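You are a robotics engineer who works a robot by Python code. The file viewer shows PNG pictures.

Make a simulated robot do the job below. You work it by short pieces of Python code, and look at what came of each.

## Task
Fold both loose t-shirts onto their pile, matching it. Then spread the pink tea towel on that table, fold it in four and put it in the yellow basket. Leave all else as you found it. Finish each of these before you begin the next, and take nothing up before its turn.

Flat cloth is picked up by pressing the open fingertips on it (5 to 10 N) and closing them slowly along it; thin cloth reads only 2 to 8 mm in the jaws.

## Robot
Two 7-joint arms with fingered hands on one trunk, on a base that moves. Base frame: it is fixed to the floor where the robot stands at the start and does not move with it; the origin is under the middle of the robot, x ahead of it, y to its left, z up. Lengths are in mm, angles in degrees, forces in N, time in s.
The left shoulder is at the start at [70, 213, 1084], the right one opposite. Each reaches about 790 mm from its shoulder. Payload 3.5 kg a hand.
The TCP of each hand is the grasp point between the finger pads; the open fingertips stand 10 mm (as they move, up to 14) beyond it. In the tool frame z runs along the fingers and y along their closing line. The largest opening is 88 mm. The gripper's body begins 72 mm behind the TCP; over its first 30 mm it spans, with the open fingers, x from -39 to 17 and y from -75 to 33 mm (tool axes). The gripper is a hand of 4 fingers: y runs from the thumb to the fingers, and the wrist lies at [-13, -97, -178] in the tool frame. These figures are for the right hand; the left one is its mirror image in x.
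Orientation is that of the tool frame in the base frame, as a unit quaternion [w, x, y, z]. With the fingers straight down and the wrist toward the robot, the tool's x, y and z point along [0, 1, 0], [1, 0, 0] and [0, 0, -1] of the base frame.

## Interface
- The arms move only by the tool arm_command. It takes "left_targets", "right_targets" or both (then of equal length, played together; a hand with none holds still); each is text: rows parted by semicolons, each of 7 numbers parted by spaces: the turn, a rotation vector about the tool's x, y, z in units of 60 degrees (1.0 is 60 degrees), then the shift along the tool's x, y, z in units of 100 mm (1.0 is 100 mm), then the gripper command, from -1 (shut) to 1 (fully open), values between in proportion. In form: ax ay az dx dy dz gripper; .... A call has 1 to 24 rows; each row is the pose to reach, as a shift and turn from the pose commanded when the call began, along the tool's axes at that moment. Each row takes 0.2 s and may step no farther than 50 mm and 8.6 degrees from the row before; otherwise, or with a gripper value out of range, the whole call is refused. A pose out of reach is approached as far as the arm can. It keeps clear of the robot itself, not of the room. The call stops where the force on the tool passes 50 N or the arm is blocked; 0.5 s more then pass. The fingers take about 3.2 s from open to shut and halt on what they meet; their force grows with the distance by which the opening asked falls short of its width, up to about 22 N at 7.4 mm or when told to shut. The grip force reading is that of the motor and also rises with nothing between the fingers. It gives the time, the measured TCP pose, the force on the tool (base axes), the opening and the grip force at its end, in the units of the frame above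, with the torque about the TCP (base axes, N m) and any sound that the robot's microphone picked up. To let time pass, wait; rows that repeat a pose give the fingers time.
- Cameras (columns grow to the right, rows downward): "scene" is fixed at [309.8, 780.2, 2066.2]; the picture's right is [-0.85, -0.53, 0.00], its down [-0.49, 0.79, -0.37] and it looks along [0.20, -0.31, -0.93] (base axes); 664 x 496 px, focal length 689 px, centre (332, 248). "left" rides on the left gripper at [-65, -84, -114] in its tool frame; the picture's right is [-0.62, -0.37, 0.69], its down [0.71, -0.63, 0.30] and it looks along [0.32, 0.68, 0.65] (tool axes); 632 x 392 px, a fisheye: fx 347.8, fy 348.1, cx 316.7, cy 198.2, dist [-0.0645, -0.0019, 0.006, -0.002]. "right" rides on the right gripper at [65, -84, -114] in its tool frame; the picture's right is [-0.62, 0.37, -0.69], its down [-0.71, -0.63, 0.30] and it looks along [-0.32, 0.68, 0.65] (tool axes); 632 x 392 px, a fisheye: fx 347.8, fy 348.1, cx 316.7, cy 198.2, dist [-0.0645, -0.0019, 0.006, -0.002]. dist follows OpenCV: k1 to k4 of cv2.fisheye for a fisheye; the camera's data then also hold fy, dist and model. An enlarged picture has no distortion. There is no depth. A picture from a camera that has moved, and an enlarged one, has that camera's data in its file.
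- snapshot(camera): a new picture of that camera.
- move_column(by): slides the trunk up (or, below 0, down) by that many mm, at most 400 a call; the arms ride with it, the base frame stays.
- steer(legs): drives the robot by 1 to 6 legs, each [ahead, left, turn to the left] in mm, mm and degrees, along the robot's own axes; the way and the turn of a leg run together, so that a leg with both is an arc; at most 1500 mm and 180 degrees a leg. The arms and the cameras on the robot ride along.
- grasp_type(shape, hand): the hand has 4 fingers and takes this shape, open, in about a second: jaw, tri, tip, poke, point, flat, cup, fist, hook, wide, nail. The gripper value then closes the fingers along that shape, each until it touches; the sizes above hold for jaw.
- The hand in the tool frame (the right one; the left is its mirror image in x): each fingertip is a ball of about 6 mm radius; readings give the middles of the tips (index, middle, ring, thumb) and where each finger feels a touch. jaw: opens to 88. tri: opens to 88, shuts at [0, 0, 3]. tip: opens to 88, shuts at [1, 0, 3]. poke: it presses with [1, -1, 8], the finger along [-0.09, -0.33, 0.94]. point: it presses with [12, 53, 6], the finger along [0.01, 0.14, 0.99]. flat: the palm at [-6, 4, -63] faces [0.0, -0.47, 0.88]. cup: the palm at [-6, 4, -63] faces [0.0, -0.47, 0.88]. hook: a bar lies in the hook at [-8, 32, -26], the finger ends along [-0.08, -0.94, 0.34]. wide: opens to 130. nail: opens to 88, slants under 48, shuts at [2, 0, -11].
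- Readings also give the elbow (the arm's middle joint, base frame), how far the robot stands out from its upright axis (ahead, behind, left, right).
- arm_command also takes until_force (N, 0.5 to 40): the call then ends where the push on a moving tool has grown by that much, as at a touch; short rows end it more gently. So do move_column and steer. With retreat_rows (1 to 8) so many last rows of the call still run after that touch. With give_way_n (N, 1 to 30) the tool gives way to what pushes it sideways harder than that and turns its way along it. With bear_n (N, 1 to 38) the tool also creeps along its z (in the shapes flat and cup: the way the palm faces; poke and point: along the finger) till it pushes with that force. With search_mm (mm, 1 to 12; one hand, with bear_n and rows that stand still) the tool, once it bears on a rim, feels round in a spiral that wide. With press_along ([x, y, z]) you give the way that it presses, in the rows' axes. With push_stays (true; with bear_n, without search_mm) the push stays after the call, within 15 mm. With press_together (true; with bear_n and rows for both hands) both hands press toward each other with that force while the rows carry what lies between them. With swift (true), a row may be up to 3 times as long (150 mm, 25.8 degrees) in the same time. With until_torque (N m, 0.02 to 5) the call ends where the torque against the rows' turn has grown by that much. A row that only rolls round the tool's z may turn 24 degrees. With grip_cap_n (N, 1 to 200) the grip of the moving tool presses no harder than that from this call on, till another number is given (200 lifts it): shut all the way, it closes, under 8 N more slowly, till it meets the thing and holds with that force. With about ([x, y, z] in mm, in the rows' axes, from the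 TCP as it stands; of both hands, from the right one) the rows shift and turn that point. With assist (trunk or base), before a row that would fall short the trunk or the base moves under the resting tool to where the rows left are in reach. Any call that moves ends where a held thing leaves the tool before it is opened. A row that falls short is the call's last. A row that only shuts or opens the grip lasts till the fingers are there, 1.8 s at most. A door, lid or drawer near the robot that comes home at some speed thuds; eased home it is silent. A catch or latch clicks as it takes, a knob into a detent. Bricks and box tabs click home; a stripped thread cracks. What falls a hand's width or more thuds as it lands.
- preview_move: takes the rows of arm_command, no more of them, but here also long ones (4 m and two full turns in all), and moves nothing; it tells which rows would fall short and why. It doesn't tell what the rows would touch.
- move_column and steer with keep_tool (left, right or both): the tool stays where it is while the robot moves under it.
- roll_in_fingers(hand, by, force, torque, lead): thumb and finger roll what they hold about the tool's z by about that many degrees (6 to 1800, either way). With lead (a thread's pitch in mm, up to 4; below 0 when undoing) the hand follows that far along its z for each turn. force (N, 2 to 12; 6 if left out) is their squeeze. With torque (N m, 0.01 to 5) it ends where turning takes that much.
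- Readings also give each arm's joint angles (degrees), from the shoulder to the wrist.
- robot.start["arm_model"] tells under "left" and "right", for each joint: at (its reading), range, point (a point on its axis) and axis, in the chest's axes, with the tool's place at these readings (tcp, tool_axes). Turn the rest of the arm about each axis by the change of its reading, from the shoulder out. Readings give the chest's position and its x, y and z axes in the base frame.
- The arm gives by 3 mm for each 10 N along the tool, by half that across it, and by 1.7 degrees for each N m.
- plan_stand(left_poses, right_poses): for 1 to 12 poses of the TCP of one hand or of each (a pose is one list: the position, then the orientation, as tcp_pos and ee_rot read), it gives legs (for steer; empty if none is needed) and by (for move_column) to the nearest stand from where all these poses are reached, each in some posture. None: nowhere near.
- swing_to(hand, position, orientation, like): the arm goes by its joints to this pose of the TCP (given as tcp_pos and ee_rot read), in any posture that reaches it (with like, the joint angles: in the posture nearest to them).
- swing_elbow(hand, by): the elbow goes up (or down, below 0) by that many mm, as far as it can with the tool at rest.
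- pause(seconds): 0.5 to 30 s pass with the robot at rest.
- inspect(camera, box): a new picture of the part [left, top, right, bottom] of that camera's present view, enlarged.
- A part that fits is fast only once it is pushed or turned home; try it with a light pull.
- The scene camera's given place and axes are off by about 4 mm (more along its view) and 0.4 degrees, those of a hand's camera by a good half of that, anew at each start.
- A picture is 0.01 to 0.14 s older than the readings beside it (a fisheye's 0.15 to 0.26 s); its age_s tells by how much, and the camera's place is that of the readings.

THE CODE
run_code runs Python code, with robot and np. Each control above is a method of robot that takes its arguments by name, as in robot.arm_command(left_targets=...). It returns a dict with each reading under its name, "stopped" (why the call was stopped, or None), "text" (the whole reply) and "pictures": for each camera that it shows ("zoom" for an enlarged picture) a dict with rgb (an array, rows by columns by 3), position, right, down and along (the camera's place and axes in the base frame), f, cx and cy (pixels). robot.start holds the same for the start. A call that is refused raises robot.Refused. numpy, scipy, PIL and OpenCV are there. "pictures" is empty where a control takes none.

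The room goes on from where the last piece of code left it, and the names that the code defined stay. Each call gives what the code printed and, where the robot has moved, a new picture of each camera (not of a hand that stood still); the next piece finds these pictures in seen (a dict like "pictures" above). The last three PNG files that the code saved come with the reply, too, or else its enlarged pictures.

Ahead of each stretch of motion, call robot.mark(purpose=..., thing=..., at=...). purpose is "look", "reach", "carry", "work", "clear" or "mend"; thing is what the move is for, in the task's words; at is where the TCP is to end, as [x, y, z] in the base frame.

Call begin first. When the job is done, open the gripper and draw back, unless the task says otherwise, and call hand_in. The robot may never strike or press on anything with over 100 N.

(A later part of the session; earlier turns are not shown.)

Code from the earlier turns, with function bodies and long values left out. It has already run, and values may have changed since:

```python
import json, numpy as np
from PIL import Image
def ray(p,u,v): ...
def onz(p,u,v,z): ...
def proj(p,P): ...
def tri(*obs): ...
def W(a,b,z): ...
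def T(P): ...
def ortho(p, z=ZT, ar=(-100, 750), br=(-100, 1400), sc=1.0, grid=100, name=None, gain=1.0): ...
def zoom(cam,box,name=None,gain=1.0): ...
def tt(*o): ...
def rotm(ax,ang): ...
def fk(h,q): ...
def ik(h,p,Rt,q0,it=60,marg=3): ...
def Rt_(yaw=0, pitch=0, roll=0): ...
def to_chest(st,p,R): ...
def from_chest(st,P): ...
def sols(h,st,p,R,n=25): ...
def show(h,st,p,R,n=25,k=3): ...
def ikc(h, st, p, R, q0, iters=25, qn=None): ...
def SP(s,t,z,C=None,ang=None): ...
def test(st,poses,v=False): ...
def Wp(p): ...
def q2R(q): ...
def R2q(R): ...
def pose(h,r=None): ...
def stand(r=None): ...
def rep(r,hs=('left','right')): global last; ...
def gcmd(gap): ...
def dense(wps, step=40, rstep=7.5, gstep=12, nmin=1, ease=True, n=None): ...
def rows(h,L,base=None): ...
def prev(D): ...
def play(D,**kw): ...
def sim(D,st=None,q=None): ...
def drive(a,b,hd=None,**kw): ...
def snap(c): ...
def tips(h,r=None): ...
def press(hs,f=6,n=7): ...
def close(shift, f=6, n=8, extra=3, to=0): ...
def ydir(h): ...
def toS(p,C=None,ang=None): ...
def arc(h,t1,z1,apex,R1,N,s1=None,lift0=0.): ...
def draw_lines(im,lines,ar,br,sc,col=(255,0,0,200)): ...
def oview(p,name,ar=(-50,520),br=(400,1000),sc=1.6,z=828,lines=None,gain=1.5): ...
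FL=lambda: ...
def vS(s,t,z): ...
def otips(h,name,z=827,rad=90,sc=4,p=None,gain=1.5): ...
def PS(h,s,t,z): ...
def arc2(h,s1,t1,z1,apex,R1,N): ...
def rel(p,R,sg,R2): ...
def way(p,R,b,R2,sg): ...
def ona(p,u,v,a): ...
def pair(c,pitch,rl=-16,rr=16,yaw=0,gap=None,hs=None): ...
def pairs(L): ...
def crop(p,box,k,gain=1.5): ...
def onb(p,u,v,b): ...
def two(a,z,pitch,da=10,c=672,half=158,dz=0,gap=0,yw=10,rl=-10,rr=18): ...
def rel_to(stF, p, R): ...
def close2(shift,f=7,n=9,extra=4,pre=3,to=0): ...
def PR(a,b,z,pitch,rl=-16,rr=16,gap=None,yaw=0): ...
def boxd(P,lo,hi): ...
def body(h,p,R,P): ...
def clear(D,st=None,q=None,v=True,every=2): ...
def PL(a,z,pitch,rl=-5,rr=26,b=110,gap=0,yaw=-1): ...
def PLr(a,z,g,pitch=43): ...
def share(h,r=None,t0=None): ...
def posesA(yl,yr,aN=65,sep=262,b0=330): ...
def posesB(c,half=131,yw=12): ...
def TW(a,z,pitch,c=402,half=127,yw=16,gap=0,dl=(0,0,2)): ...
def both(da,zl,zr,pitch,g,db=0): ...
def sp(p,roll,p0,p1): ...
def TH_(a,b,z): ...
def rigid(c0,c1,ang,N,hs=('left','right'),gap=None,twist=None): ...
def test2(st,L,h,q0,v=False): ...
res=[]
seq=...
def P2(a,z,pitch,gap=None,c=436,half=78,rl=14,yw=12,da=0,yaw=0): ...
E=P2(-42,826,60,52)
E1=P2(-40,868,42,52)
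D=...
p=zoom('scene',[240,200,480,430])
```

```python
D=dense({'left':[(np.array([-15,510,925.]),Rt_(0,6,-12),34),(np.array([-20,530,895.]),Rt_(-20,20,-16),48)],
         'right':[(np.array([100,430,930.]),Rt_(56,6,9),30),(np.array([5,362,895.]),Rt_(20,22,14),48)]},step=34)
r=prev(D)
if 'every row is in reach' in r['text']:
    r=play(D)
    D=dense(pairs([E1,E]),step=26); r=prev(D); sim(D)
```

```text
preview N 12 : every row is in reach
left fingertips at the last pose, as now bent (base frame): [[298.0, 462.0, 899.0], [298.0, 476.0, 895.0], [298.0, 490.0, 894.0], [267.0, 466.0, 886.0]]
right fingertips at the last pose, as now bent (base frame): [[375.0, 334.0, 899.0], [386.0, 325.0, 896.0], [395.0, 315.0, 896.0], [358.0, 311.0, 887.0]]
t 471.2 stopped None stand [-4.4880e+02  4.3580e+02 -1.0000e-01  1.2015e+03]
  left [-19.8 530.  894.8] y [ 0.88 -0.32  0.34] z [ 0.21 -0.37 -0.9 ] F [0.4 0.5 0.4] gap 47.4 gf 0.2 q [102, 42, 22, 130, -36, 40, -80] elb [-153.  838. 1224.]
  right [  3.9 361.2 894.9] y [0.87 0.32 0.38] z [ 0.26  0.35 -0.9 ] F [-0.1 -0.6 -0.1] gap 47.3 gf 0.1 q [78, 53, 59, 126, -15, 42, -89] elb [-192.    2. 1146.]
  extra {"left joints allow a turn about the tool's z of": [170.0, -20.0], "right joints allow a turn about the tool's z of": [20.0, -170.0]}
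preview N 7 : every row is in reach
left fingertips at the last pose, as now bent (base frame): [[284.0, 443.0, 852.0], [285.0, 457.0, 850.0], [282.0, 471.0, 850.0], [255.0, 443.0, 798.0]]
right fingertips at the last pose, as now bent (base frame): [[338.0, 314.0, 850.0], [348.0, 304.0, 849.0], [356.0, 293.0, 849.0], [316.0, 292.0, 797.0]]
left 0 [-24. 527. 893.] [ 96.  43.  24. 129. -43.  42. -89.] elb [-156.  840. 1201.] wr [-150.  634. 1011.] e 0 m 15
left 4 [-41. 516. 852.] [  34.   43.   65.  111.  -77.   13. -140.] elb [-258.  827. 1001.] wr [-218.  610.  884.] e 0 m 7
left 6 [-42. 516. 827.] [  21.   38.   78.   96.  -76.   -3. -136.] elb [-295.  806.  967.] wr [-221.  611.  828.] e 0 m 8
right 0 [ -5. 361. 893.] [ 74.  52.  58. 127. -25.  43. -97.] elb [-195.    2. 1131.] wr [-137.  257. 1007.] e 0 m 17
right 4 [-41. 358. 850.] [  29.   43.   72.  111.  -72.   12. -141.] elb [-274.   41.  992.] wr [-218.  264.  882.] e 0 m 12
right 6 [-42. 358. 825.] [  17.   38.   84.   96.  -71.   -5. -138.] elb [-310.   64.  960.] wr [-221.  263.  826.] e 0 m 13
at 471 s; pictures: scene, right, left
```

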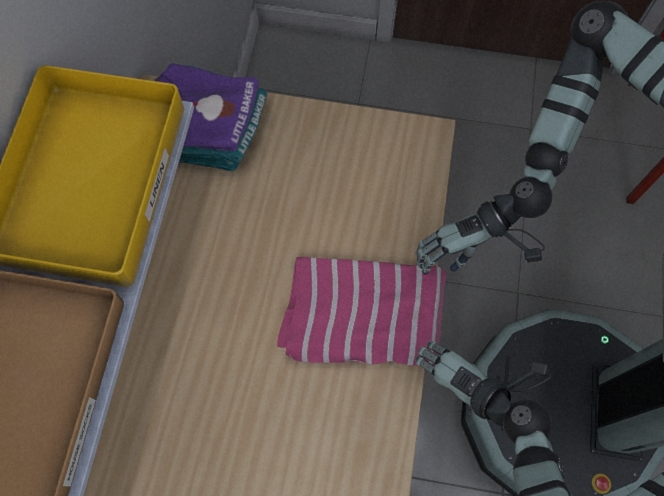

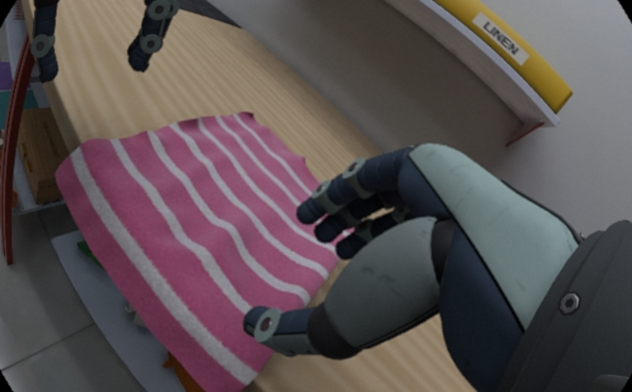

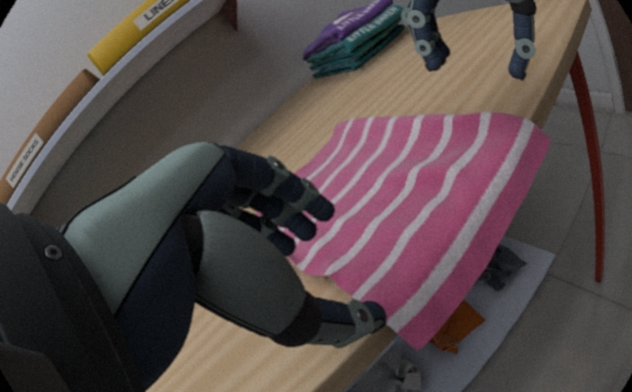

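```python
pl=seen['left']; pr=seen['right']; zs=zoom('scene',[390,240,490,390],'z.png',1.5)
print('Lc',tt((pl,417,349),(pr,55,176)),[T(ona(pl,417,349,a)).round() for a in (-14,-18,-22)] if False else '')
print('Lc z-planes',[T(onz(pl,417,349,z)).round() for z in (795,805,815)])
print('Rc z-planes',[T(onz(pl,551,142,z)).round() for z in (795,805,815)])
D=dense(pairs([E1,E]),step=26)
robot.mark(purpose='reach',thing='pink tea towel: overhanging corners for the second halving',at=W(*E['left'][0]).tolist())
r=play(D)
zs=zoom('scene',[390,240,490,390],'z.png',1.5)
print(tips('left').round(),tips('right').round())
oview(zs,'o.png',ar=(-100,40),br=(300,570),sc=3.5,z=805)
```

```text
Lc (array([-17., 532., 786.]), [4.6, 4.6]) 
Lc z-planes [array([-17., 533., 795.]), array([-24., 533., 805.]), array([-31., 534., 815.])]
Rc z-planes [array([-16., 330., 795.]), array([-22., 341., 805.]), array([-29., 352., 815.])]
t 473.6 stopped None stand [-4.4880e+02  4.3580e+02 -1.0000e-01  1.2007e+03]
  left [-41.8 516.7 827. ] y [ 0.49 -0.1   0.87] z [ 0.77 -0.41 -0.48] F [1.1 0.6 0.2] gap 52.5 gf 0.2 q [28, 36, 67, 95, -84, 2, -134] elb [-271.  800.  971.]
  right [-42.6 358.8 825.3] y [0.49 0.11 0.86] z [ 0.77  0.41 -0.49] F [-0.1 -1.7  0.2] gap 49.8 gf 0.1 q [26, 36, 70, 95, -81, 0, -135] elb [-279.   71.  968.]
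  extra {"left joints allow a turn about the tool's z of": [90.0, -120.0], "right joints allow a turn about the tool's z of": [120.0, -90.0]}
[[-26. 508. 854.]
 [-19. 520. 852.]
 [-17. 534. 852.]
 [-56. 519. 797.]] [[-27. 367. 852.]
 [-21. 355. 850.]
 [-17. 342. 851.]
 [-57. 356. 796.]]
at 474 s; pictures: scene, right, left, z.png, o.png
```

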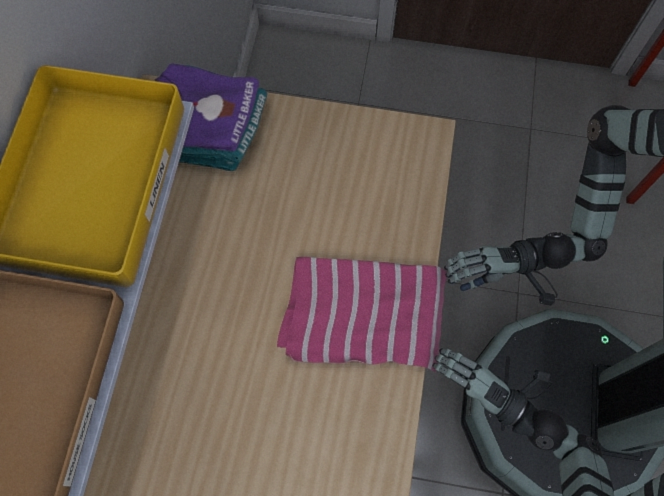

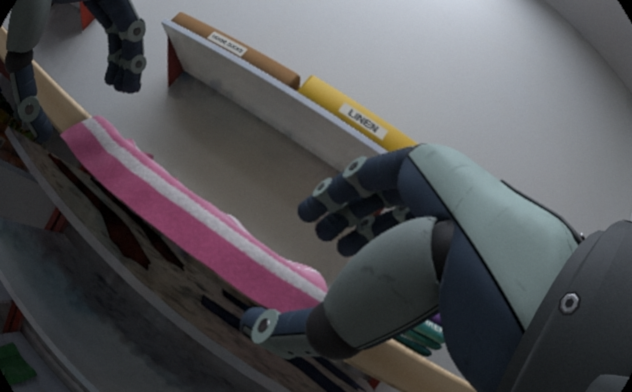

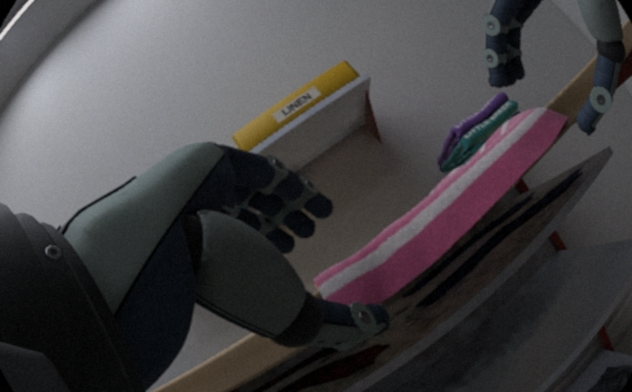

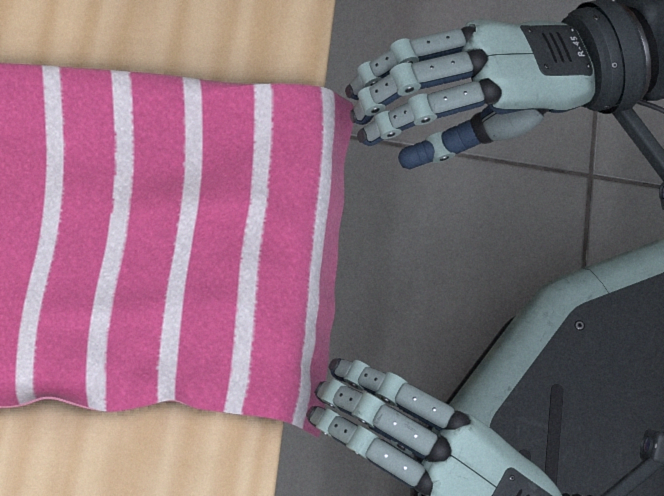

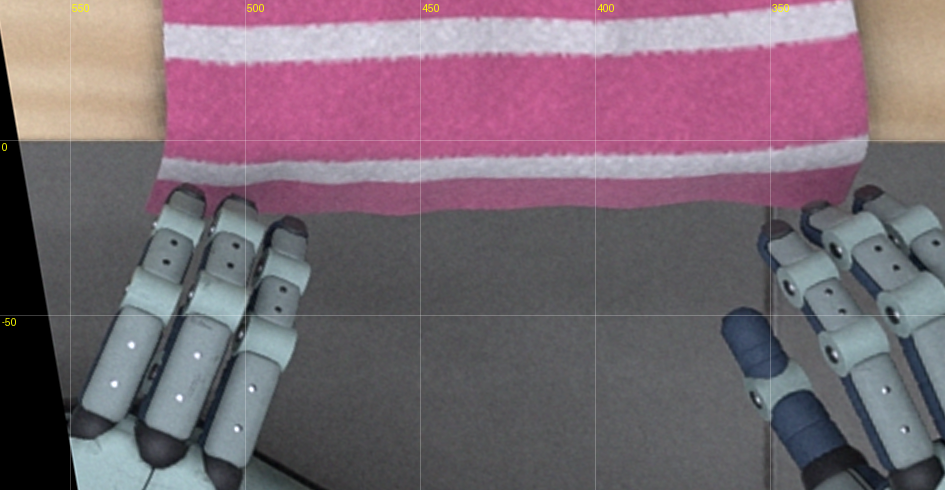

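```python
pl=snap('left'); pr=snap('right')
def onA(p,u,v,a):
    A=T(onz(p,u,v,0.)); B=T(p['position']); s=(a-B[0])/(A[0]-B[0]); return (B+s*(A-B)).round(1)
print('left cam', [onA(pl,u,v,-23) for u,v in ((350,307),(400,290),(480,212),(567,118))])
print('right cam',[onA(pr,u,v,-23) for u,v in ((62,136),(120,200),(200,264),(280,307))])
print(T(pl['position']).round(),T(pr['position']).round())
print('table lower edge', onA(pl,250,372,-2), onA(pr,400,372,-2))
```

```text
left cam [array([-23. , 524.4, 805.9]), array([-23. , 499.3, 797.7]), array([-23. , 439.8, 802.4]), array([-23. , 340.3, 805.3])]
right cam [array([-23. , 527.4, 790.6]), array([-23. , 456.7, 790.5]), array([-23. , 396.8, 794.1]), array([-23. , 351.3, 801.7])]
[-197.  514.  818.] [-198.  360.  816.]
table lower edge [ -2.  597.9 804. ] [ -2.  267.  806.3]
at 474 s; pictures: none, as the robot has not moved
```

```python
def P3(a,z,pitch,gap=None):
    d=P2(a,z,pitch,gap,c=434,half=81); return d
D=dense(pairs([P3(-32,817,60,60),P3(6,817,60,60)]),step=16)
r=prev(D)
if 'every row is in reach' in r['text']:
    robot.mark(purpose='reach',thing='pink tea towel: take the overhanging corners',at=W(6,517,818).tolist())
    r=play(D)
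    Image.fromarray(np.clip(np.hstack([snap('left')['rgb'],snap('right')['rgb']])*1.4,0,255).astype(np.uint8)).save('h.png')
    print(tips('left').round(),tips('right').round())
    if not r['stopped']:
        r=close({'left':np.array([-25,0,11.]),'right':np.array([-25,0,12.])},f=None,n=10,extra=4)
        zs=zoom('scene',[390,240,490,390],'z.png',1.5)
```

```text
preview N 4 : every row is in reach
left fingertips at the last pose, as now bent (base frame): [[329.0, 462.0, 845.0], [331.0, 476.0, 842.0], [327.0, 490.0, 843.0], [297.0, 461.0, 788.0]]
right fingertips at the last pose, as now bent (base frame): [[386.0, 327.0, 843.0], [395.0, 317.0, 840.0], [404.0, 306.0, 841.0], [362.0, 305.0, 787.0]]
t 474.9 stopped None stand [-4.488e+02  4.358e+02 -1.000e-01  1.201e+03]
  left [  6.2 516.8 818. ] y [ 0.49 -0.1   0.87] z [ 0.77 -0.41 -0.48] F [1.1 0.7 0.2] gap 60.2 gf 0.0 q [26, 35, 80, 88, -72, -1, -129] elb [-273.  795.  966.]
  right [  7.3 352.3 816.5] y [0.49 0.1  0.86] z [ 0.77  0.41 -0.49] F [-0.3 -1.6  0.2] gap 57.5 gf 0.1 q [22, 36, 86, 89, -68, -3, -130] elb [-286.   74.  963.]
  extra {"left joints allow a turn about the tool's z of": [140.0, -130.0], "right joints allow a turn about the tool's z of": [130.0, -140.0]}
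[[ 24. 507. 848.]
 [ 32. 520. 845.]
 [ 33. 533. 846.]
 [ -9. 520. 786.]] [[ 25. 362. 847.]
 [ 31. 349. 845.]
 [ 35. 335. 846.]
 [ -9. 350. 784.]]
t 477.9 stopped None stand [-4.4880e+02  4.3580e+02 -1.0000e-01  1.2009e+03]
  left [-19.3 517.  829. ] y [ 0.49 -0.1   0.87] z [ 0.77 -0.41 -0.48] F [0.8 0.6 0.3] gap 0.0 gf 22.0 q [22, 38, 82, 95, -72, -3, -135] elb [-291.  806.  966.]
  right [-19.  351.9 828. ] y [0.49 0.1  0.87] z [ 0.77  0.41 -0.49] F [-0.1 -1.5  0.2] gap 0.0 gf 21.7 q [21, 38, 83, 95, -71, -3, -135] elb [-295.   63.  967.]
  extra {'left_mean force': [0.6, 0.86, 0.59], 'right_mean force': [0.44, -1.44, 0.23], "left joints allow a turn about the tool's z of": [120.0, -120.0], "right joints allow a turn about the tool's z of": [120.0, -120.0]}
at 478 s; pictures: scene, right, left, h.png, z.png
```

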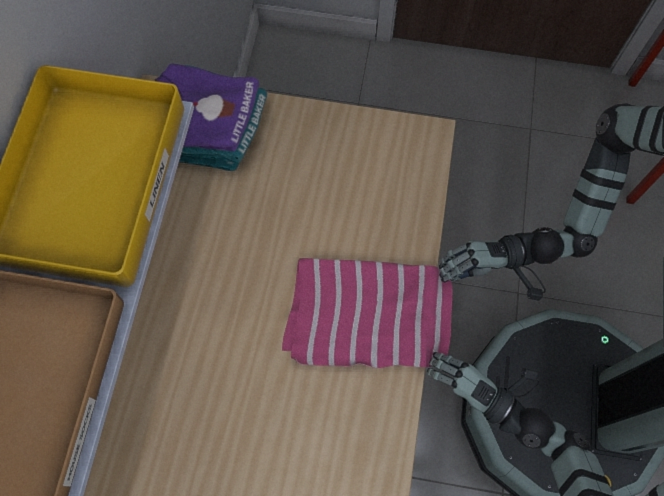

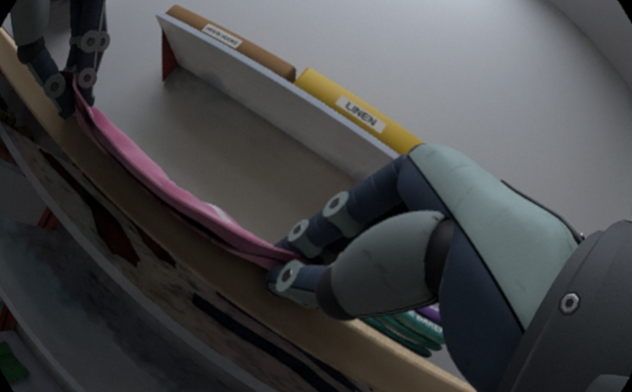

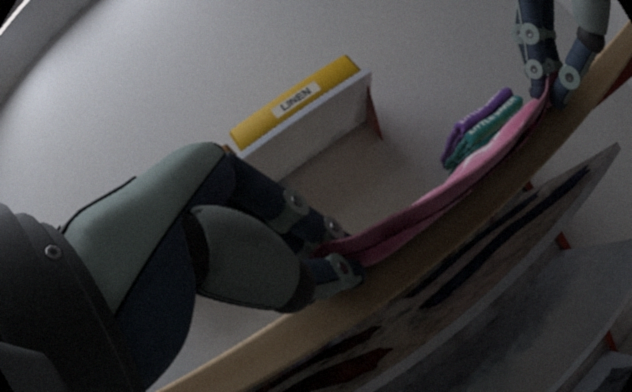

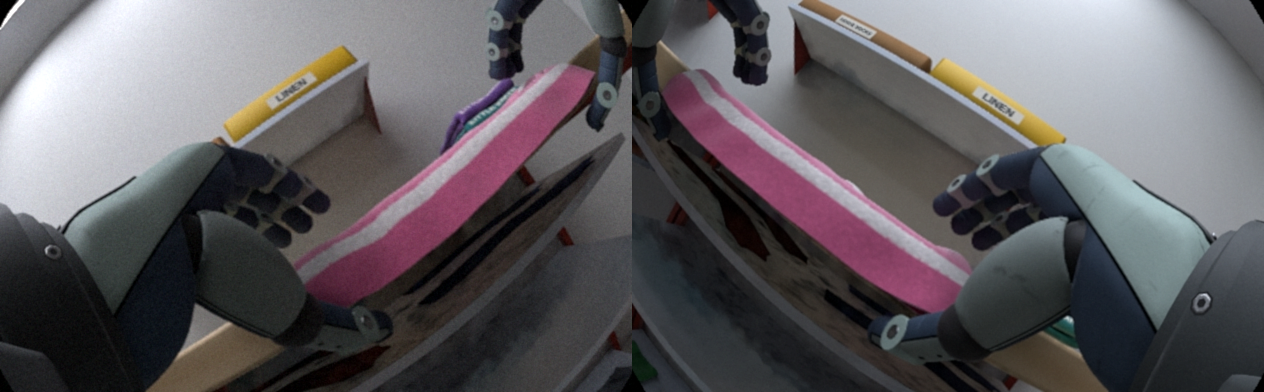

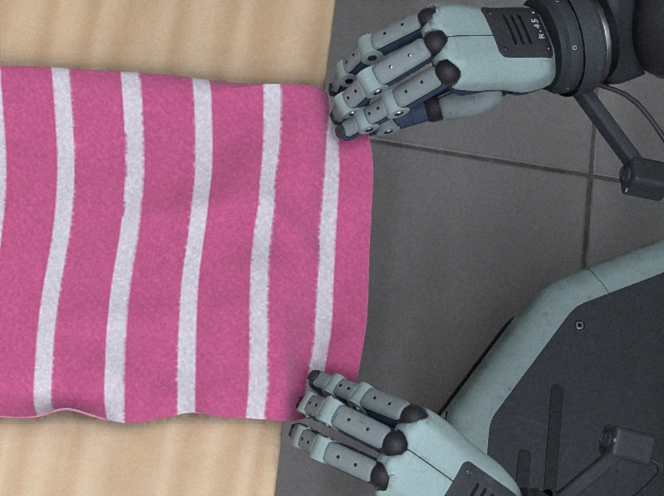

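```python
p=zoom('scene',[260,220,490,400]); oview(p,'o.png',ar=(-70,310),br=(290,600),sc=2.6,z=828)
print(tips('left').round(),tips('right').round())
```

```text
[[-17. 510. 831.]
 [-14. 524. 827.]
 [-11. 537. 825.]
 [-22. 515. 820.]] [[-16. 357. 830.]
 [-13. 348. 826.]
 [ -9. 331. 824.]
 [-21. 352. 819.]]
at 478 s; pictures: o.png
```

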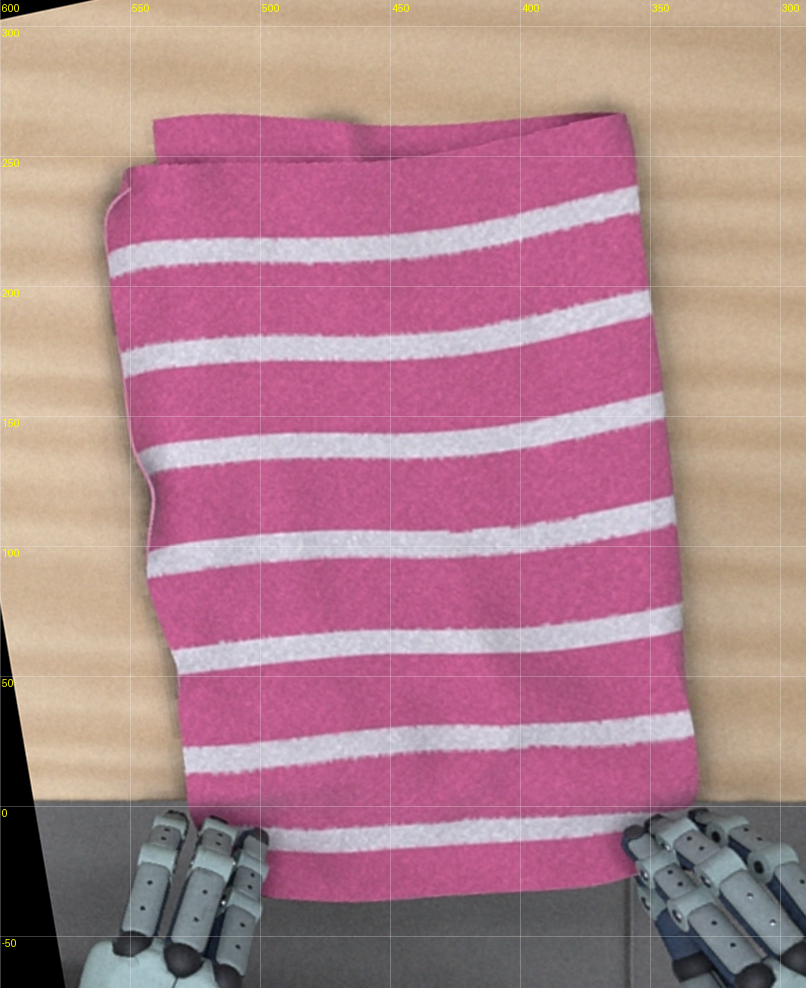

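```python
D={'left':arc('left',538,849,100,Rt_(-9,-3,-8),18,s1=233),'right':arc('right',376,848,100,Rt_(17,-3,8),18,s1=246)}
r=prev(D); sim(D)
if 'every row is in reach' in r['text']:
    robot.mark(purpose='work',thing='pink tea towel: second halving',at=W(*D['left'][-1][0]).tolist())
    r=play(D)
    p=zoom('scene',[250,220,420,400]); oview(p,'o.png',ar=(70,320),br=(290,610),sc=2.8,z=832)
```

```text
preview N 18 : right hand would fall short: row 18 (row 18: the arm is stretched; short by 8.0 mm and 2.0 degrees; another posture of the arm reaches the last pose; with assist the robot looks for a place from which the rows are in reach)
left fingertips at the last pose, as now bent (base frame): [[518.0, 564.0, 845.0], [511.0, 578.0, 844.0], [506.0, 592.0, 845.0], [506.0, 567.0, 846.0]]
right fingertips at the last pose, as now bent (base frame): [[586.0, 434.0, 845.0], [592.0, 425.0, 844.0], [599.0, 409.0, 845.0], [579.0, 423.0, 846.0]]
left 0 [-16. 517. 840.] [  20.   40.   88.  100.  -66.   -1. -138.] elb [-299.  815.  972.] wr [-196.  611.  847.] e 0 m 18
left 4 [ 24. 521. 901.] [  27.   48.   98.  119.  -48.   25. -139.] elb [-279.  848. 1009.] wr [-152.  609.  951.] e 0 m 25
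left 8 [107. 527. 939.] [ 56.  50. 101. 114.   2.  45. -93.] elb [-202.  854. 1088.] wr [ -48.  605. 1044.] e 0 m 30
left 12 [190. 534. 911.] [ 73.  35.  97.  82.  35.  29. -71.] elb [-132.  790. 1129.] wr [  69.  599. 1061.] e 0 m 49
left 16 [229. 538. 858.] [ 78.  16.  87.  45.  41.   8. -71.] elb [ -95.  697. 1141.] wr [ 143.  590. 1034.] e 0 m 39
left 17 [233. 538. 849.] [ 79.  11.  84.  35.  41.   3. -71.] elb [ -92.  672. 1141.] wr [ 152.  588. 1028.] e 0 m 33
right 0 [-15. 352. 839.] [  19.   40.   89.  100.  -65.   -1. -138.] elb [-302.   53.  970.] wr [-195.  258.  847.] e 0 m 19
right 4 [ 26. 356. 900.] [  29.   48.   97.  118.  -46.   25. -138.] elb [-273.   23. 1009.] wr [-147.  263.  952.] e 0 m 26
right 8 [114. 364. 938.] [ 58.  46. 100. 110.   5.  42. -93.] elb [-188.   28. 1087.] wr [ -37.  278. 1044.] e 0 m 34
right 12 [201. 372. 910.] [ 75.  28.  96.  74.  34.  23. -76.] elb [-117.  109. 1131.] wr [  87.  297. 1061.] e 0 m 50
right 16 [242. 376. 857.] [ 79.  -2.  75.  18.  38. -11. -75.] elb [ -95.  260. 1140.] wr [ 163.  312. 1033.] e 0 m 16
right 17 [246. 376. 848.] [ 80.  -7.  33.  16.  15. -30. -35.] elb [ -99.  270. 1129.] wr [ 173.  315. 1027.] e 0 m 14
at 478 s; pictures: scene
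```

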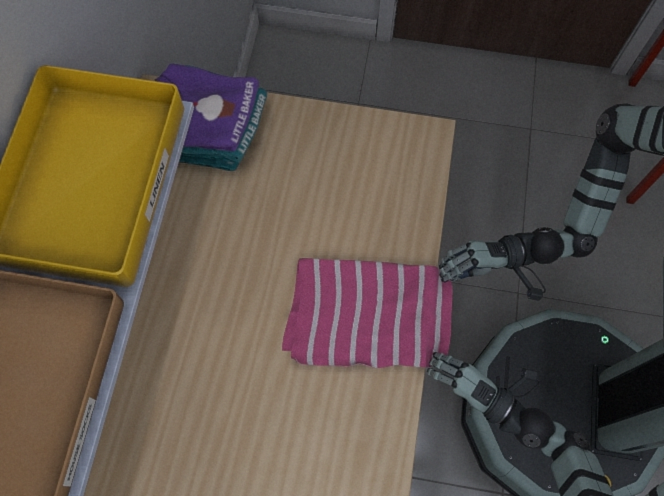

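```python
D={'left':arc('left',538,849,100,Rt_(-8,4,-8),18,s1=233),'right':arc('right',376,848,100,Rt_(13,5,8),18,s1=246)}
r=prev(D)
if 'every row is in reach' in r['text']:
    robot.mark(purpose='work',thing='pink tea towel: second halving',at=W(*D['left'][-1][0]).tolist())
    r=play(D)
    p=zoom('scene',[250,220,420,400]); oview(p,'o.png',ar=(70,320),br=(290,610),sc=2.8,z=832)
```

```text
preview N 18 : every row is in reach
left fingertips at the last pose, as now bent (base frame): [[518.0, 564.0, 845.0], [512.0, 578.0, 844.0], [506.0, 592.0, 845.0], [506.0, 567.0, 845.0]]
right fingertips at the last pose, as now bent (base frame): [[587.0, 434.0, 846.0], [592.0, 425.0, 844.0], [598.0, 408.0, 844.0], [579.0, 423.0, 845.0]]
t 482.2 stopped None stand [-4.4880e+02  4.3580e+02 -1.0000e-01  1.2014e+03]
  left [233.9 537.4 848.5] y [ 0.99 -0.14  0.07] z [ 0.05 -0.15 -0.99] F [0.1 0.3 0.9] gap 0.0 gf 22.3 q [70, 19, 102, 52, 37, 21, -82] elb [-109.  719. 1108.]
  right [247.6 377.8 848.7] y [0.97 0.23 0.09] z [ 0.05  0.16 -0.99] F [-0.3 -0.3 -0.1] gap 0.0 gf 22.0 q [71, 10, 100, 39, 35, 14, -88] elb [-100.  199. 1112.]
  extra {"left joints allow a turn about the tool's z of": [30.0, -60.0], "right joints allow a turn about the tool's z of": [50.0, -20.0]}
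at 482 s; pictures: scene, right, left, o.png
```

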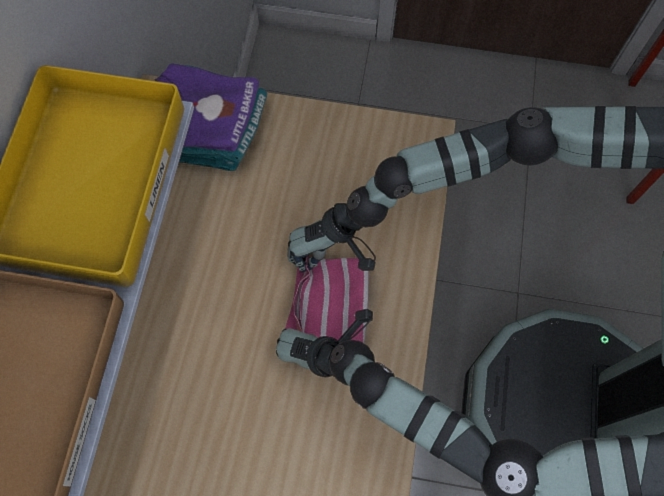

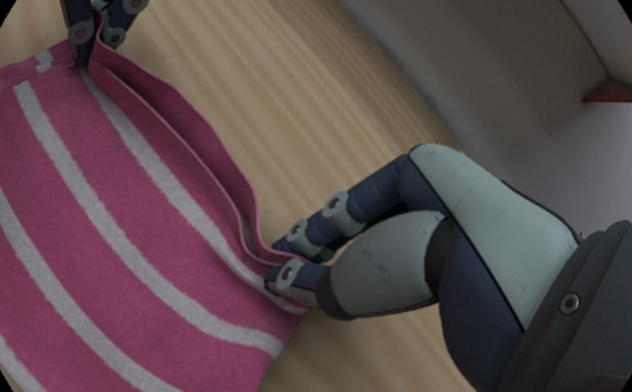

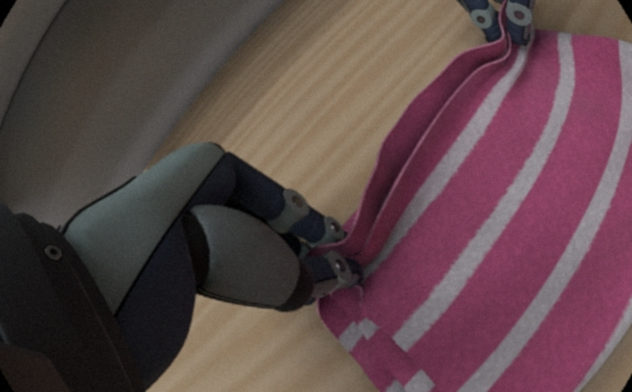

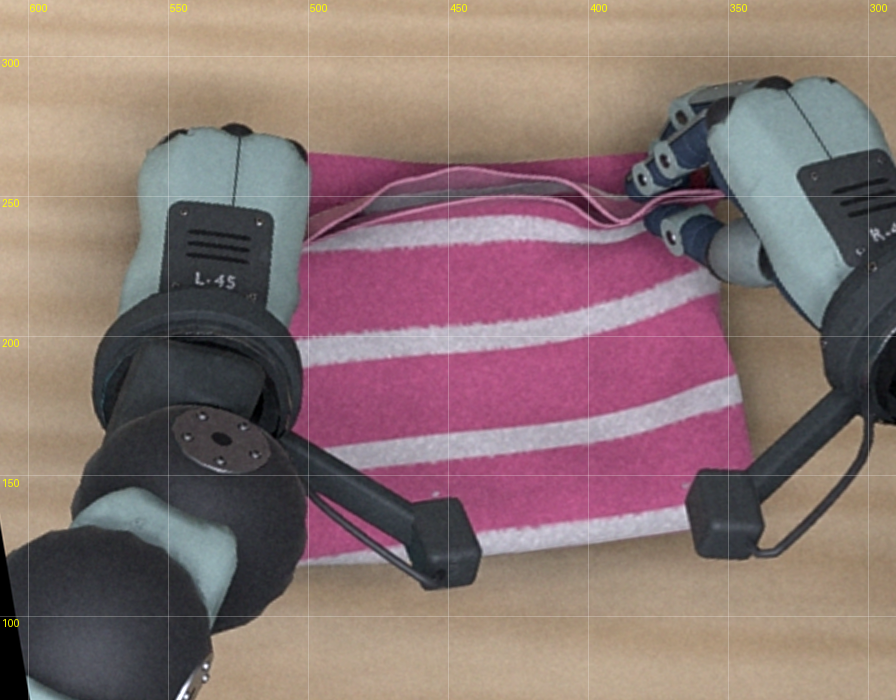

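```python
pL,RL=pose('left'); pR,RR=pose('right')
def both(da,z,pitch,g,db=0): return {'left':(np.array([pL[0]+da,pL[1]+db,z]),Rt_(-8,pitch,-8),g),'right':(np.array([pR[0]+da-2*(da>5),pR[1]-db,z]),Rt_(12,pitch,8),g)}
D=dense(pairs([both(0,846,6,0),both(11,846,14,22),both(28,847,22,32),both(48,848,26,32),both(48,868,24,30,-4),both(-8,878,12,24,-14),both(-36,868,4,22,-22)]),step=15,gstep=8)
r=prev(D)
if 'every row is in reach' in r['text']:
    robot.mark(purpose='clear',thing='pink tea towel: let go of the folded edge',at=W(*D['left'][-1][0]).tolist())
    r=play(D)
    p=zoom('scene',[250,220,420,400]); oview(p,'o.png',ar=(70,320),br=(290,610),sc=2.8,z=832)
    oview(snap('left'),'l.png',ar=(70,320),br=(290,610),sc=2.4,z=832); oview(snap('right'),'r.png',ar=(70,320),br=(290,610),sc=2.4,z=832)
```

```text
preview N 15 : every row is in reach
left fingertips at the last pose, as now bent (base frame): [[493.0, 530.0, 865.0], [485.0, 545.0, 864.0], [481.0, 557.0, 864.0], [482.0, 534.0, 864.0]]
right fingertips at the last pose, as now bent (base frame): [[544.0, 441.0, 865.0], [550.0, 431.0, 864.0], [556.0, 414.0, 864.0], [537.0, 430.0, 865.0]]
t 485.6 stopped None stand [-4.488e+02  4.358e+02 -1.000e-01  1.201e+03]
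  left [197.5 516.1 867.2] y [ 0.99 -0.14  0.07] z [ 0.05 -0.15 -0.99] F [0.1 0.3 0.5] gap 20.6 gf 0.0 q [69, 24, 103, 68, 42, 30, -74] elb [-116.  744. 1107.]
  right [210.3 400.  868.4] y [0.98 0.21 0.07] z [ 0.04  0.15 -0.99] F [ 0.1 -0.4 -0.2] gap 22.4 gf 0.0 q [69, 16, 105, 59, 41, 28, -80] elb [-106.  170. 1106.]
  extra {"left joints allow a turn about the tool's z of": [60.0, -80.0], "right joints allow a turn about the tool's z of": [70.0, -40.0]}
at 486 s; pictures: scene, right, left, o.png, l.png, r.png
```

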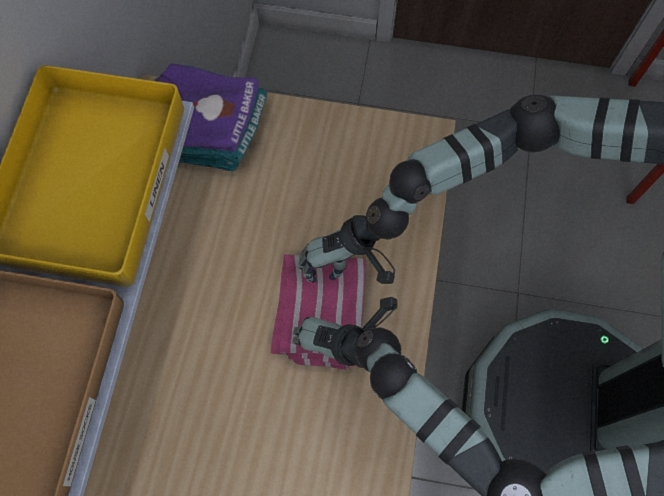

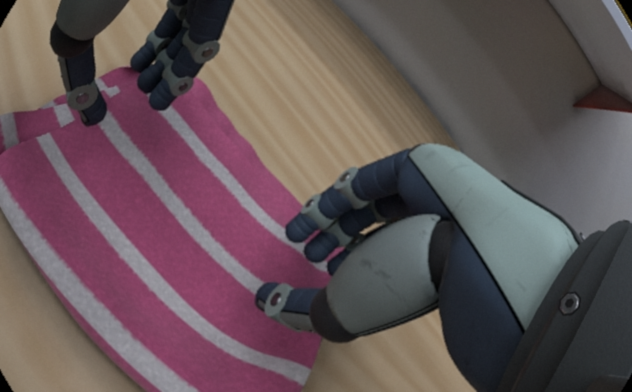

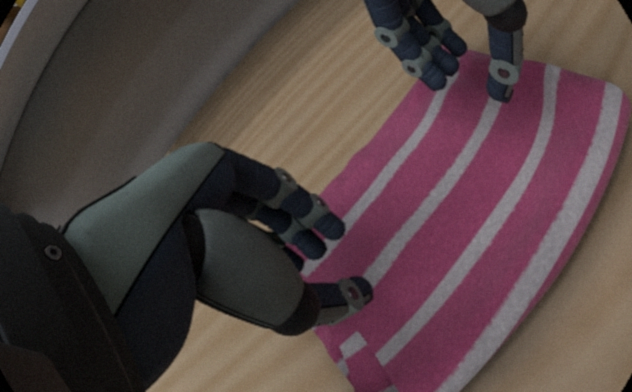

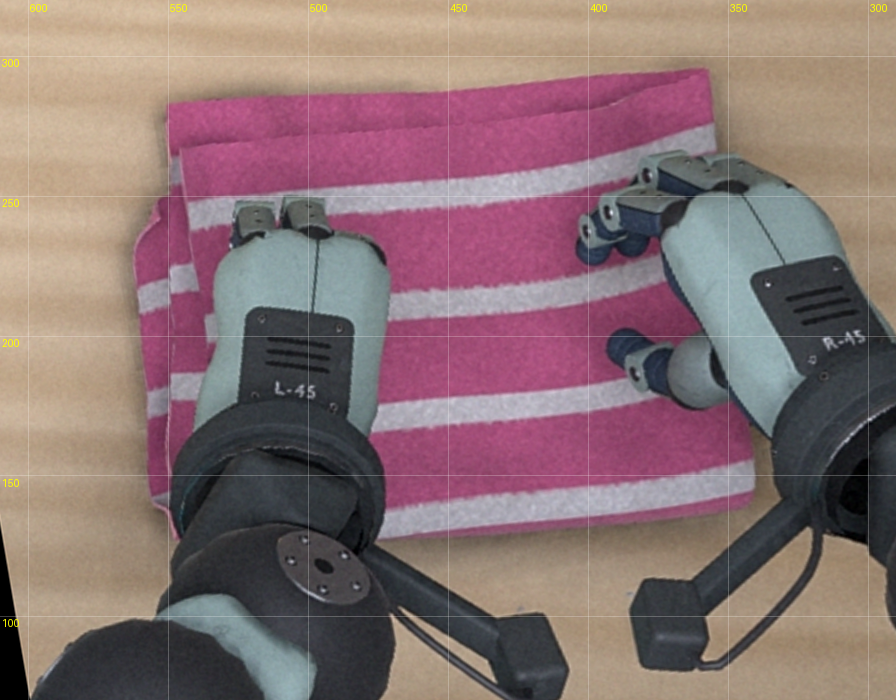

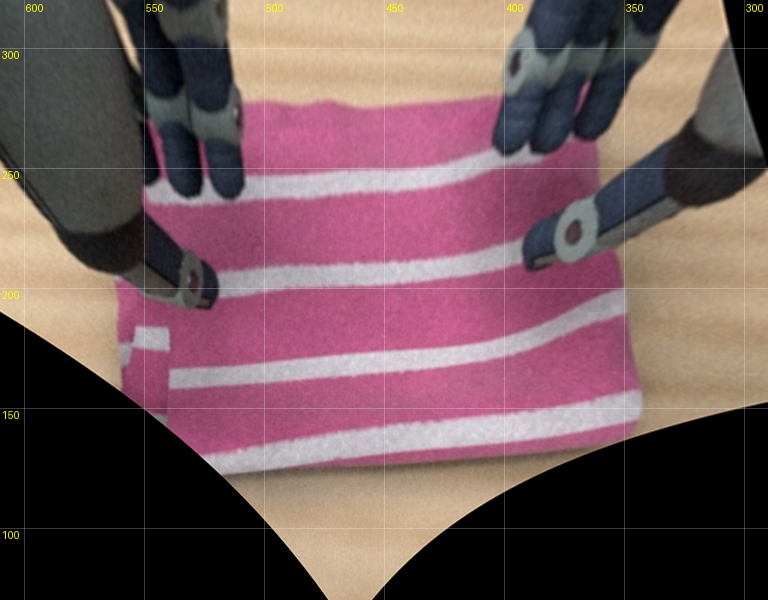

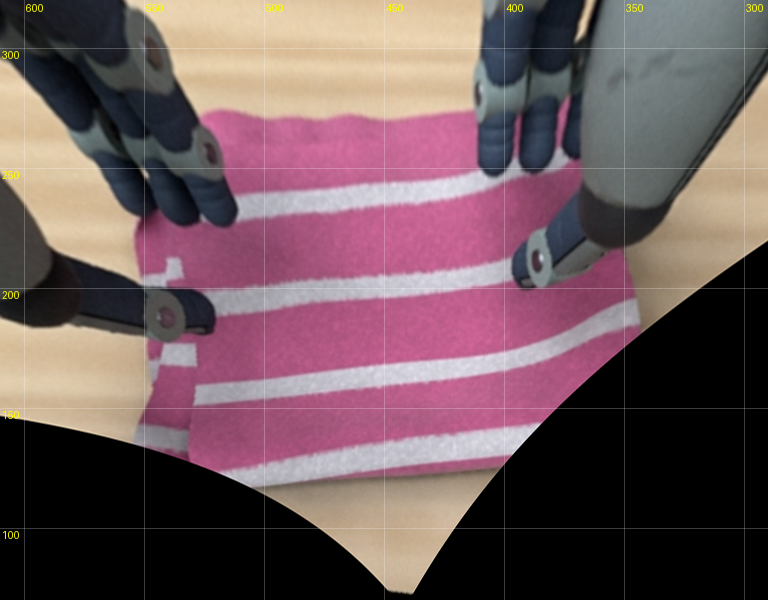

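```python
D=dense({'left':[(np.array([198,514,844.]),Rt_(-8,2.3,-8),26)],'right':[(np.array([208,394,844.]),Rt_(12,2.3,8),26)]},step=14)
r=prev(D)
if 'every row is in reach' in r['text']:
    robot.mark(purpose='reach',thing='pink tea towel: fingertips on the folded packet',at=W(198,514,836).tolist())
    r=play(D)
    r=play({h:[(*pose(h),29)]*7 for h in ('left','right')},bear_n=4,push_stays=True)
    if min(r['left_wrist_force'][2],r['right_wrist_force'][2])>1.2:
        robot.mark(purpose='carry',thing='pink tea towel: slide the packet to the table edge',at=W(36,476,836).tolist())
        r=drive(-614,436,-3.6)
    p=zoom('scene',[310,220,500,400]); oview(p,'o.png',ar=(-80,170),br=(260,580),sc=2.8,z=832)
    print(tips('left').round(),tips('right').round())
```

```text
preview N 2 : every row is in reach
left fingertips at the last pose, as now bent (base frame): [[508.0, 533.0, 842.0], [504.0, 547.0, 841.0], [502.0, 561.0, 842.0], [473.0, 529.0, 841.0]]
right fingertips at the last pose, as now bent (base frame): [[556.0, 442.0, 842.0], [564.0, 430.0, 840.0], [573.0, 419.0, 841.0], [530.0, 418.0, 840.0]]
t 486.5 stopped None stand [-4.4880e+02  4.3580e+02 -1.0000e-01  1.2016e+03]
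  left [198.5 514.  843.7] y [ 0.99 -0.14  0.04] z [ 0.02 -0.15 -0.99] F [-0.1  0.1  0.7] gap 25.3 gf 0.1 q [67, 22, 104, 63, 40, 29, -77] elb [-117.  732. 1096.]
  right [208.5 393.4 843.2] y [0.98 0.21 0.04] z [ 0.01  0.14 -0.99] F [-0.4 -0.5 -0.4] gap 25.3 gf 0.0 q [68, 14, 104, 54, 40, 26, -82] elb [-108.  176. 1099.]
  extra {"left joints allow a turn about the tool's z of": [50.0, -70.0], "right joints allow a turn about the tool's z of": [60.0, -40.0]}
t 488.2 stopped None stand [-4.4880e+02  4.3580e+02 -1.0000e-01  1.2017e+03]
  left [198.1 512.3 836.2] y [ 0.99 -0.14  0.04] z [ 0.02 -0.15 -0.99] F [0.7 0.6 2.4] gap 28.4 gf 0.2 q [66, 21, 103, 62, 39, 28, -77] elb [-117.  729. 1093.]
  right [208.8 395.2 833.7] y [0.98 0.21 0.04] z [ 0.01  0.14 -0.99] F [-0.1 -0.8  3.2] gap 28.1 gf 0.1 q [68, 14, 103, 52, 38, 24, -83] elb [-108.  181. 1095.]
  extra {'left_mean force': [0.04, 0.4, 0.95], 'left_still pressing with': 4, 'right_mean force': [0.02, -0.36, 0.3], 'right_still pressing with': 4, "left joints allow a turn about the tool's z of": [50.0, -70.0], "right joints allow a turn about the tool's z of": [60.0, -40.0]}
t 494.7 stopped None stand [-619.9  435.9   -3.8 1201.6]
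  left [ 36.2 471.8 835.8] y [ 0.98 -0.2   0.04] z [ 0.01 -0.15 -0.99] F [-0.7 -0.   3.3] gap 28.7 gf 0.0 q [66, 21, 103, 62, 39, 28, -78] elb [-265.  707. 1093.]
  right [ 39.6 355.3 833. ] y [0.99 0.15 0.04] z [ 0.02  0.14 -0.99] F [ 0.1 -0.3  2.5] gap 26.4 gf 3.4 q [68, 13, 103, 52, 38, 24, -83] elb [-289.  162. 1095.]
[[ 55. 463. 833.]
 [ 57. 477. 832.]
 [ 62. 489. 833.]
 [ 16. 475. 833.]] [[ 55. 363. 831.]
 [ 60. 349. 829.]
 [ 59. 335. 830.]
 [ 23. 353. 830.]]
at 495 s; pictures: scene, right, left, o.png
```

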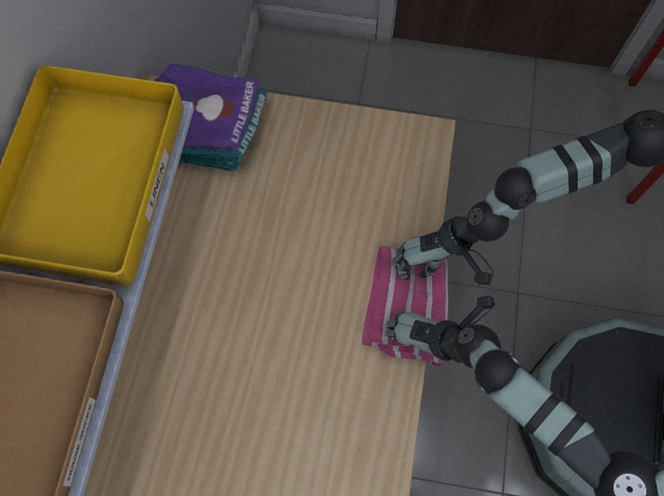

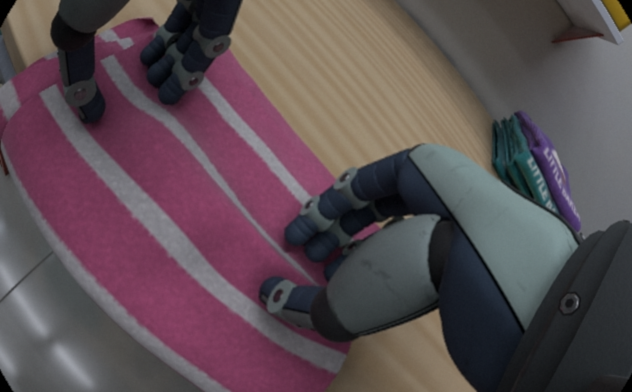

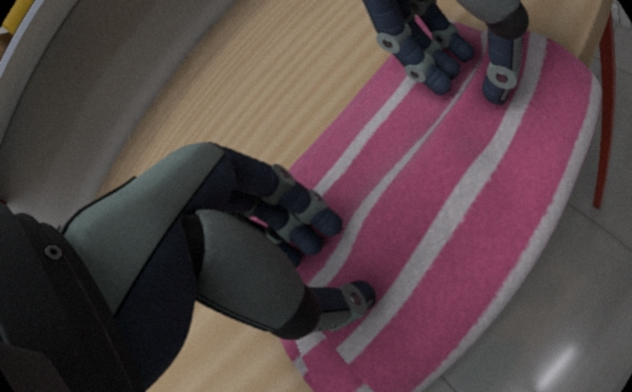

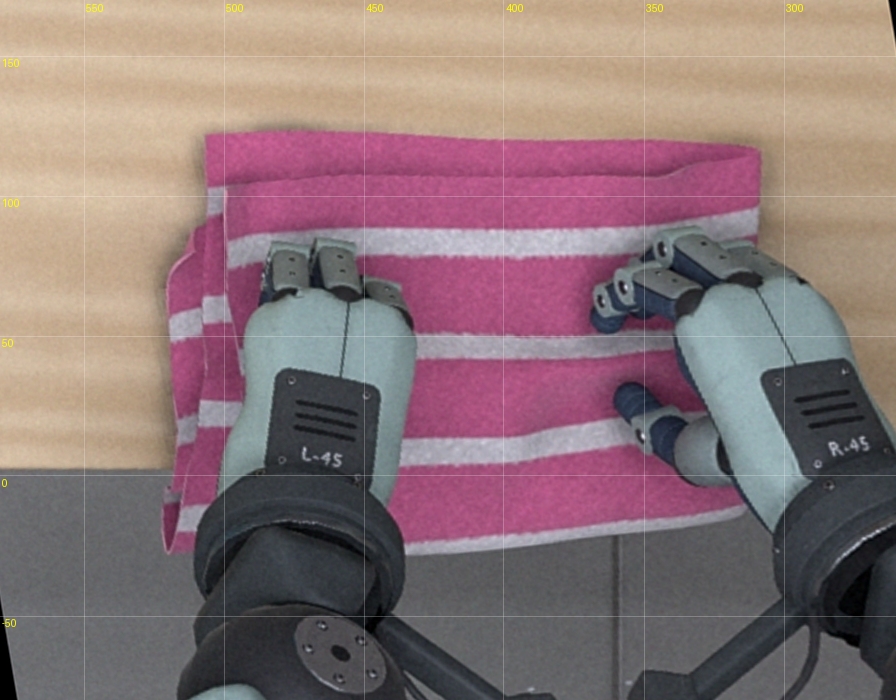

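```python
def P4(a,z,pitch,gap=None,c=415,half=72,rl=14,yw=8):
    return P2(a,z,pitch,gap,c=c,half=half,rl=rl,yw=yw)
pL,RL=pose('left'); pR,RR=pose('right')
D=dense({'left':[(pL+[0,0,18],RL,36),P4(5,876,20,50,half=66,rl=11)['left'],P4(-34,862,42,62)['left'],P4(-46,822,56,64)['left']],
         'right':[(pR+[0,0,20],RR,36),P4(5,876,20,50,half=66,rl=11)['right'],P4(-34,862,42,62)['right'],P4(-46,822,56,64)['right']]},step=26,gstep=9)
r=prev(D); sim(D)
if 'every row is in reach' in r['text']:
    robot.mark(purpose='reach',thing='pink tea towel: the overhanging fold',at=W(*D['left'][-1][0]).tolist())
    r=play(D)
    zs=zoom('scene',[340,220,500,400],'z.png',1.5); oview(zs,'o.png',ar=(-100,150),br=(270,560),sc=3,z=828)
    print(tips('left').round(),tips('right').round())
```

```text
preview N 9 : every row is in reach
left fingertips at the last pose, as now bent (base frame): [[288.0, 416.0, 838.0], [287.0, 431.0, 837.0], [284.0, 445.0, 837.0], [265.0, 415.0, 805.0]]
right fingertips at the last pose, as now bent (base frame): [[335.0, 293.0, 832.0], [345.0, 284.0, 832.0], [352.0, 271.0, 828.0], [323.0, 280.0, 806.0]]
left 0 [ 36. 472. 847.] [ 69.  21. 101.  60.  40.  26. -76.] elb [-265.  702. 1104.] wr [ -58.  530. 1017.] e 0 m 44
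left 4 [-14. 487. 874.] [ 63.  40.  80.  95. -17.  42. -91.] elb [-312.  794. 1086.] wr [-175.  560.  973.] e 0 m 49
left 8 [-46. 489. 823.] [  38.   28.   81.   72.  -63.   13. -116.] elb [-366.  744.  984.] wr [-231.  571.  837.] e 0 m 21
right 0 [ 40. 355. 846.] [ 70.  11. 101.  48.  39.  22. -81.] elb [-290.  171. 1107.] wr [ -58.  304. 1016.] e 0 m 34
right 4 [-15. 345. 872.] [ 62.  34.  83.  90. -12.  34. -91.] elb [-349.   59. 1078.] wr [-176.  272.  971.] e 0 m 54
right 8 [-46. 343. 821.] [  41.   25.   80.   67.  -57.    8. -111.] elb [-395.  109.  986.] wr [-231.  261.  836.] e 0 m 27
t 498.1 stopped None stand [-620.   435.9   -3.8 1201.5]
  left [-46.3 488.9 822.5] y [ 0.56 -0.08  0.83] z [ 0.76 -0.35 -0.54] F [1.1 0.4 0.3] gap 64.4 gf 0.1 q [40, 28, 75, 74, -66, 16, -115] elb [-356.  746.  988.]
  right [-45.6 342.5 820.6] y [0.56 0.08 0.83] z [ 0.76  0.36 -0.55] F [-0.1 -1.6  0.3] gap 63.1 gf 0.2 q [39, 26, 82, 70, -57, 7, -114] elb [-396.  103.  984.]
  extra {"left joints allow a turn about the tool's z of": [180.0, -150.0], "right joints allow a turn about the tool's z of": [140.0, -170.0]}
[[-24. 480. 852.]
 [-20. 494. 852.]
 [-18. 507. 851.]
 [-65. 491. 790.]] [[-24. 352. 850.]
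 [-19. 338. 850.]
 [-17. 324. 849.]
 [-65. 340. 788.]]
at 498 s; pictures: scene, right, left, z.png, o.png
```

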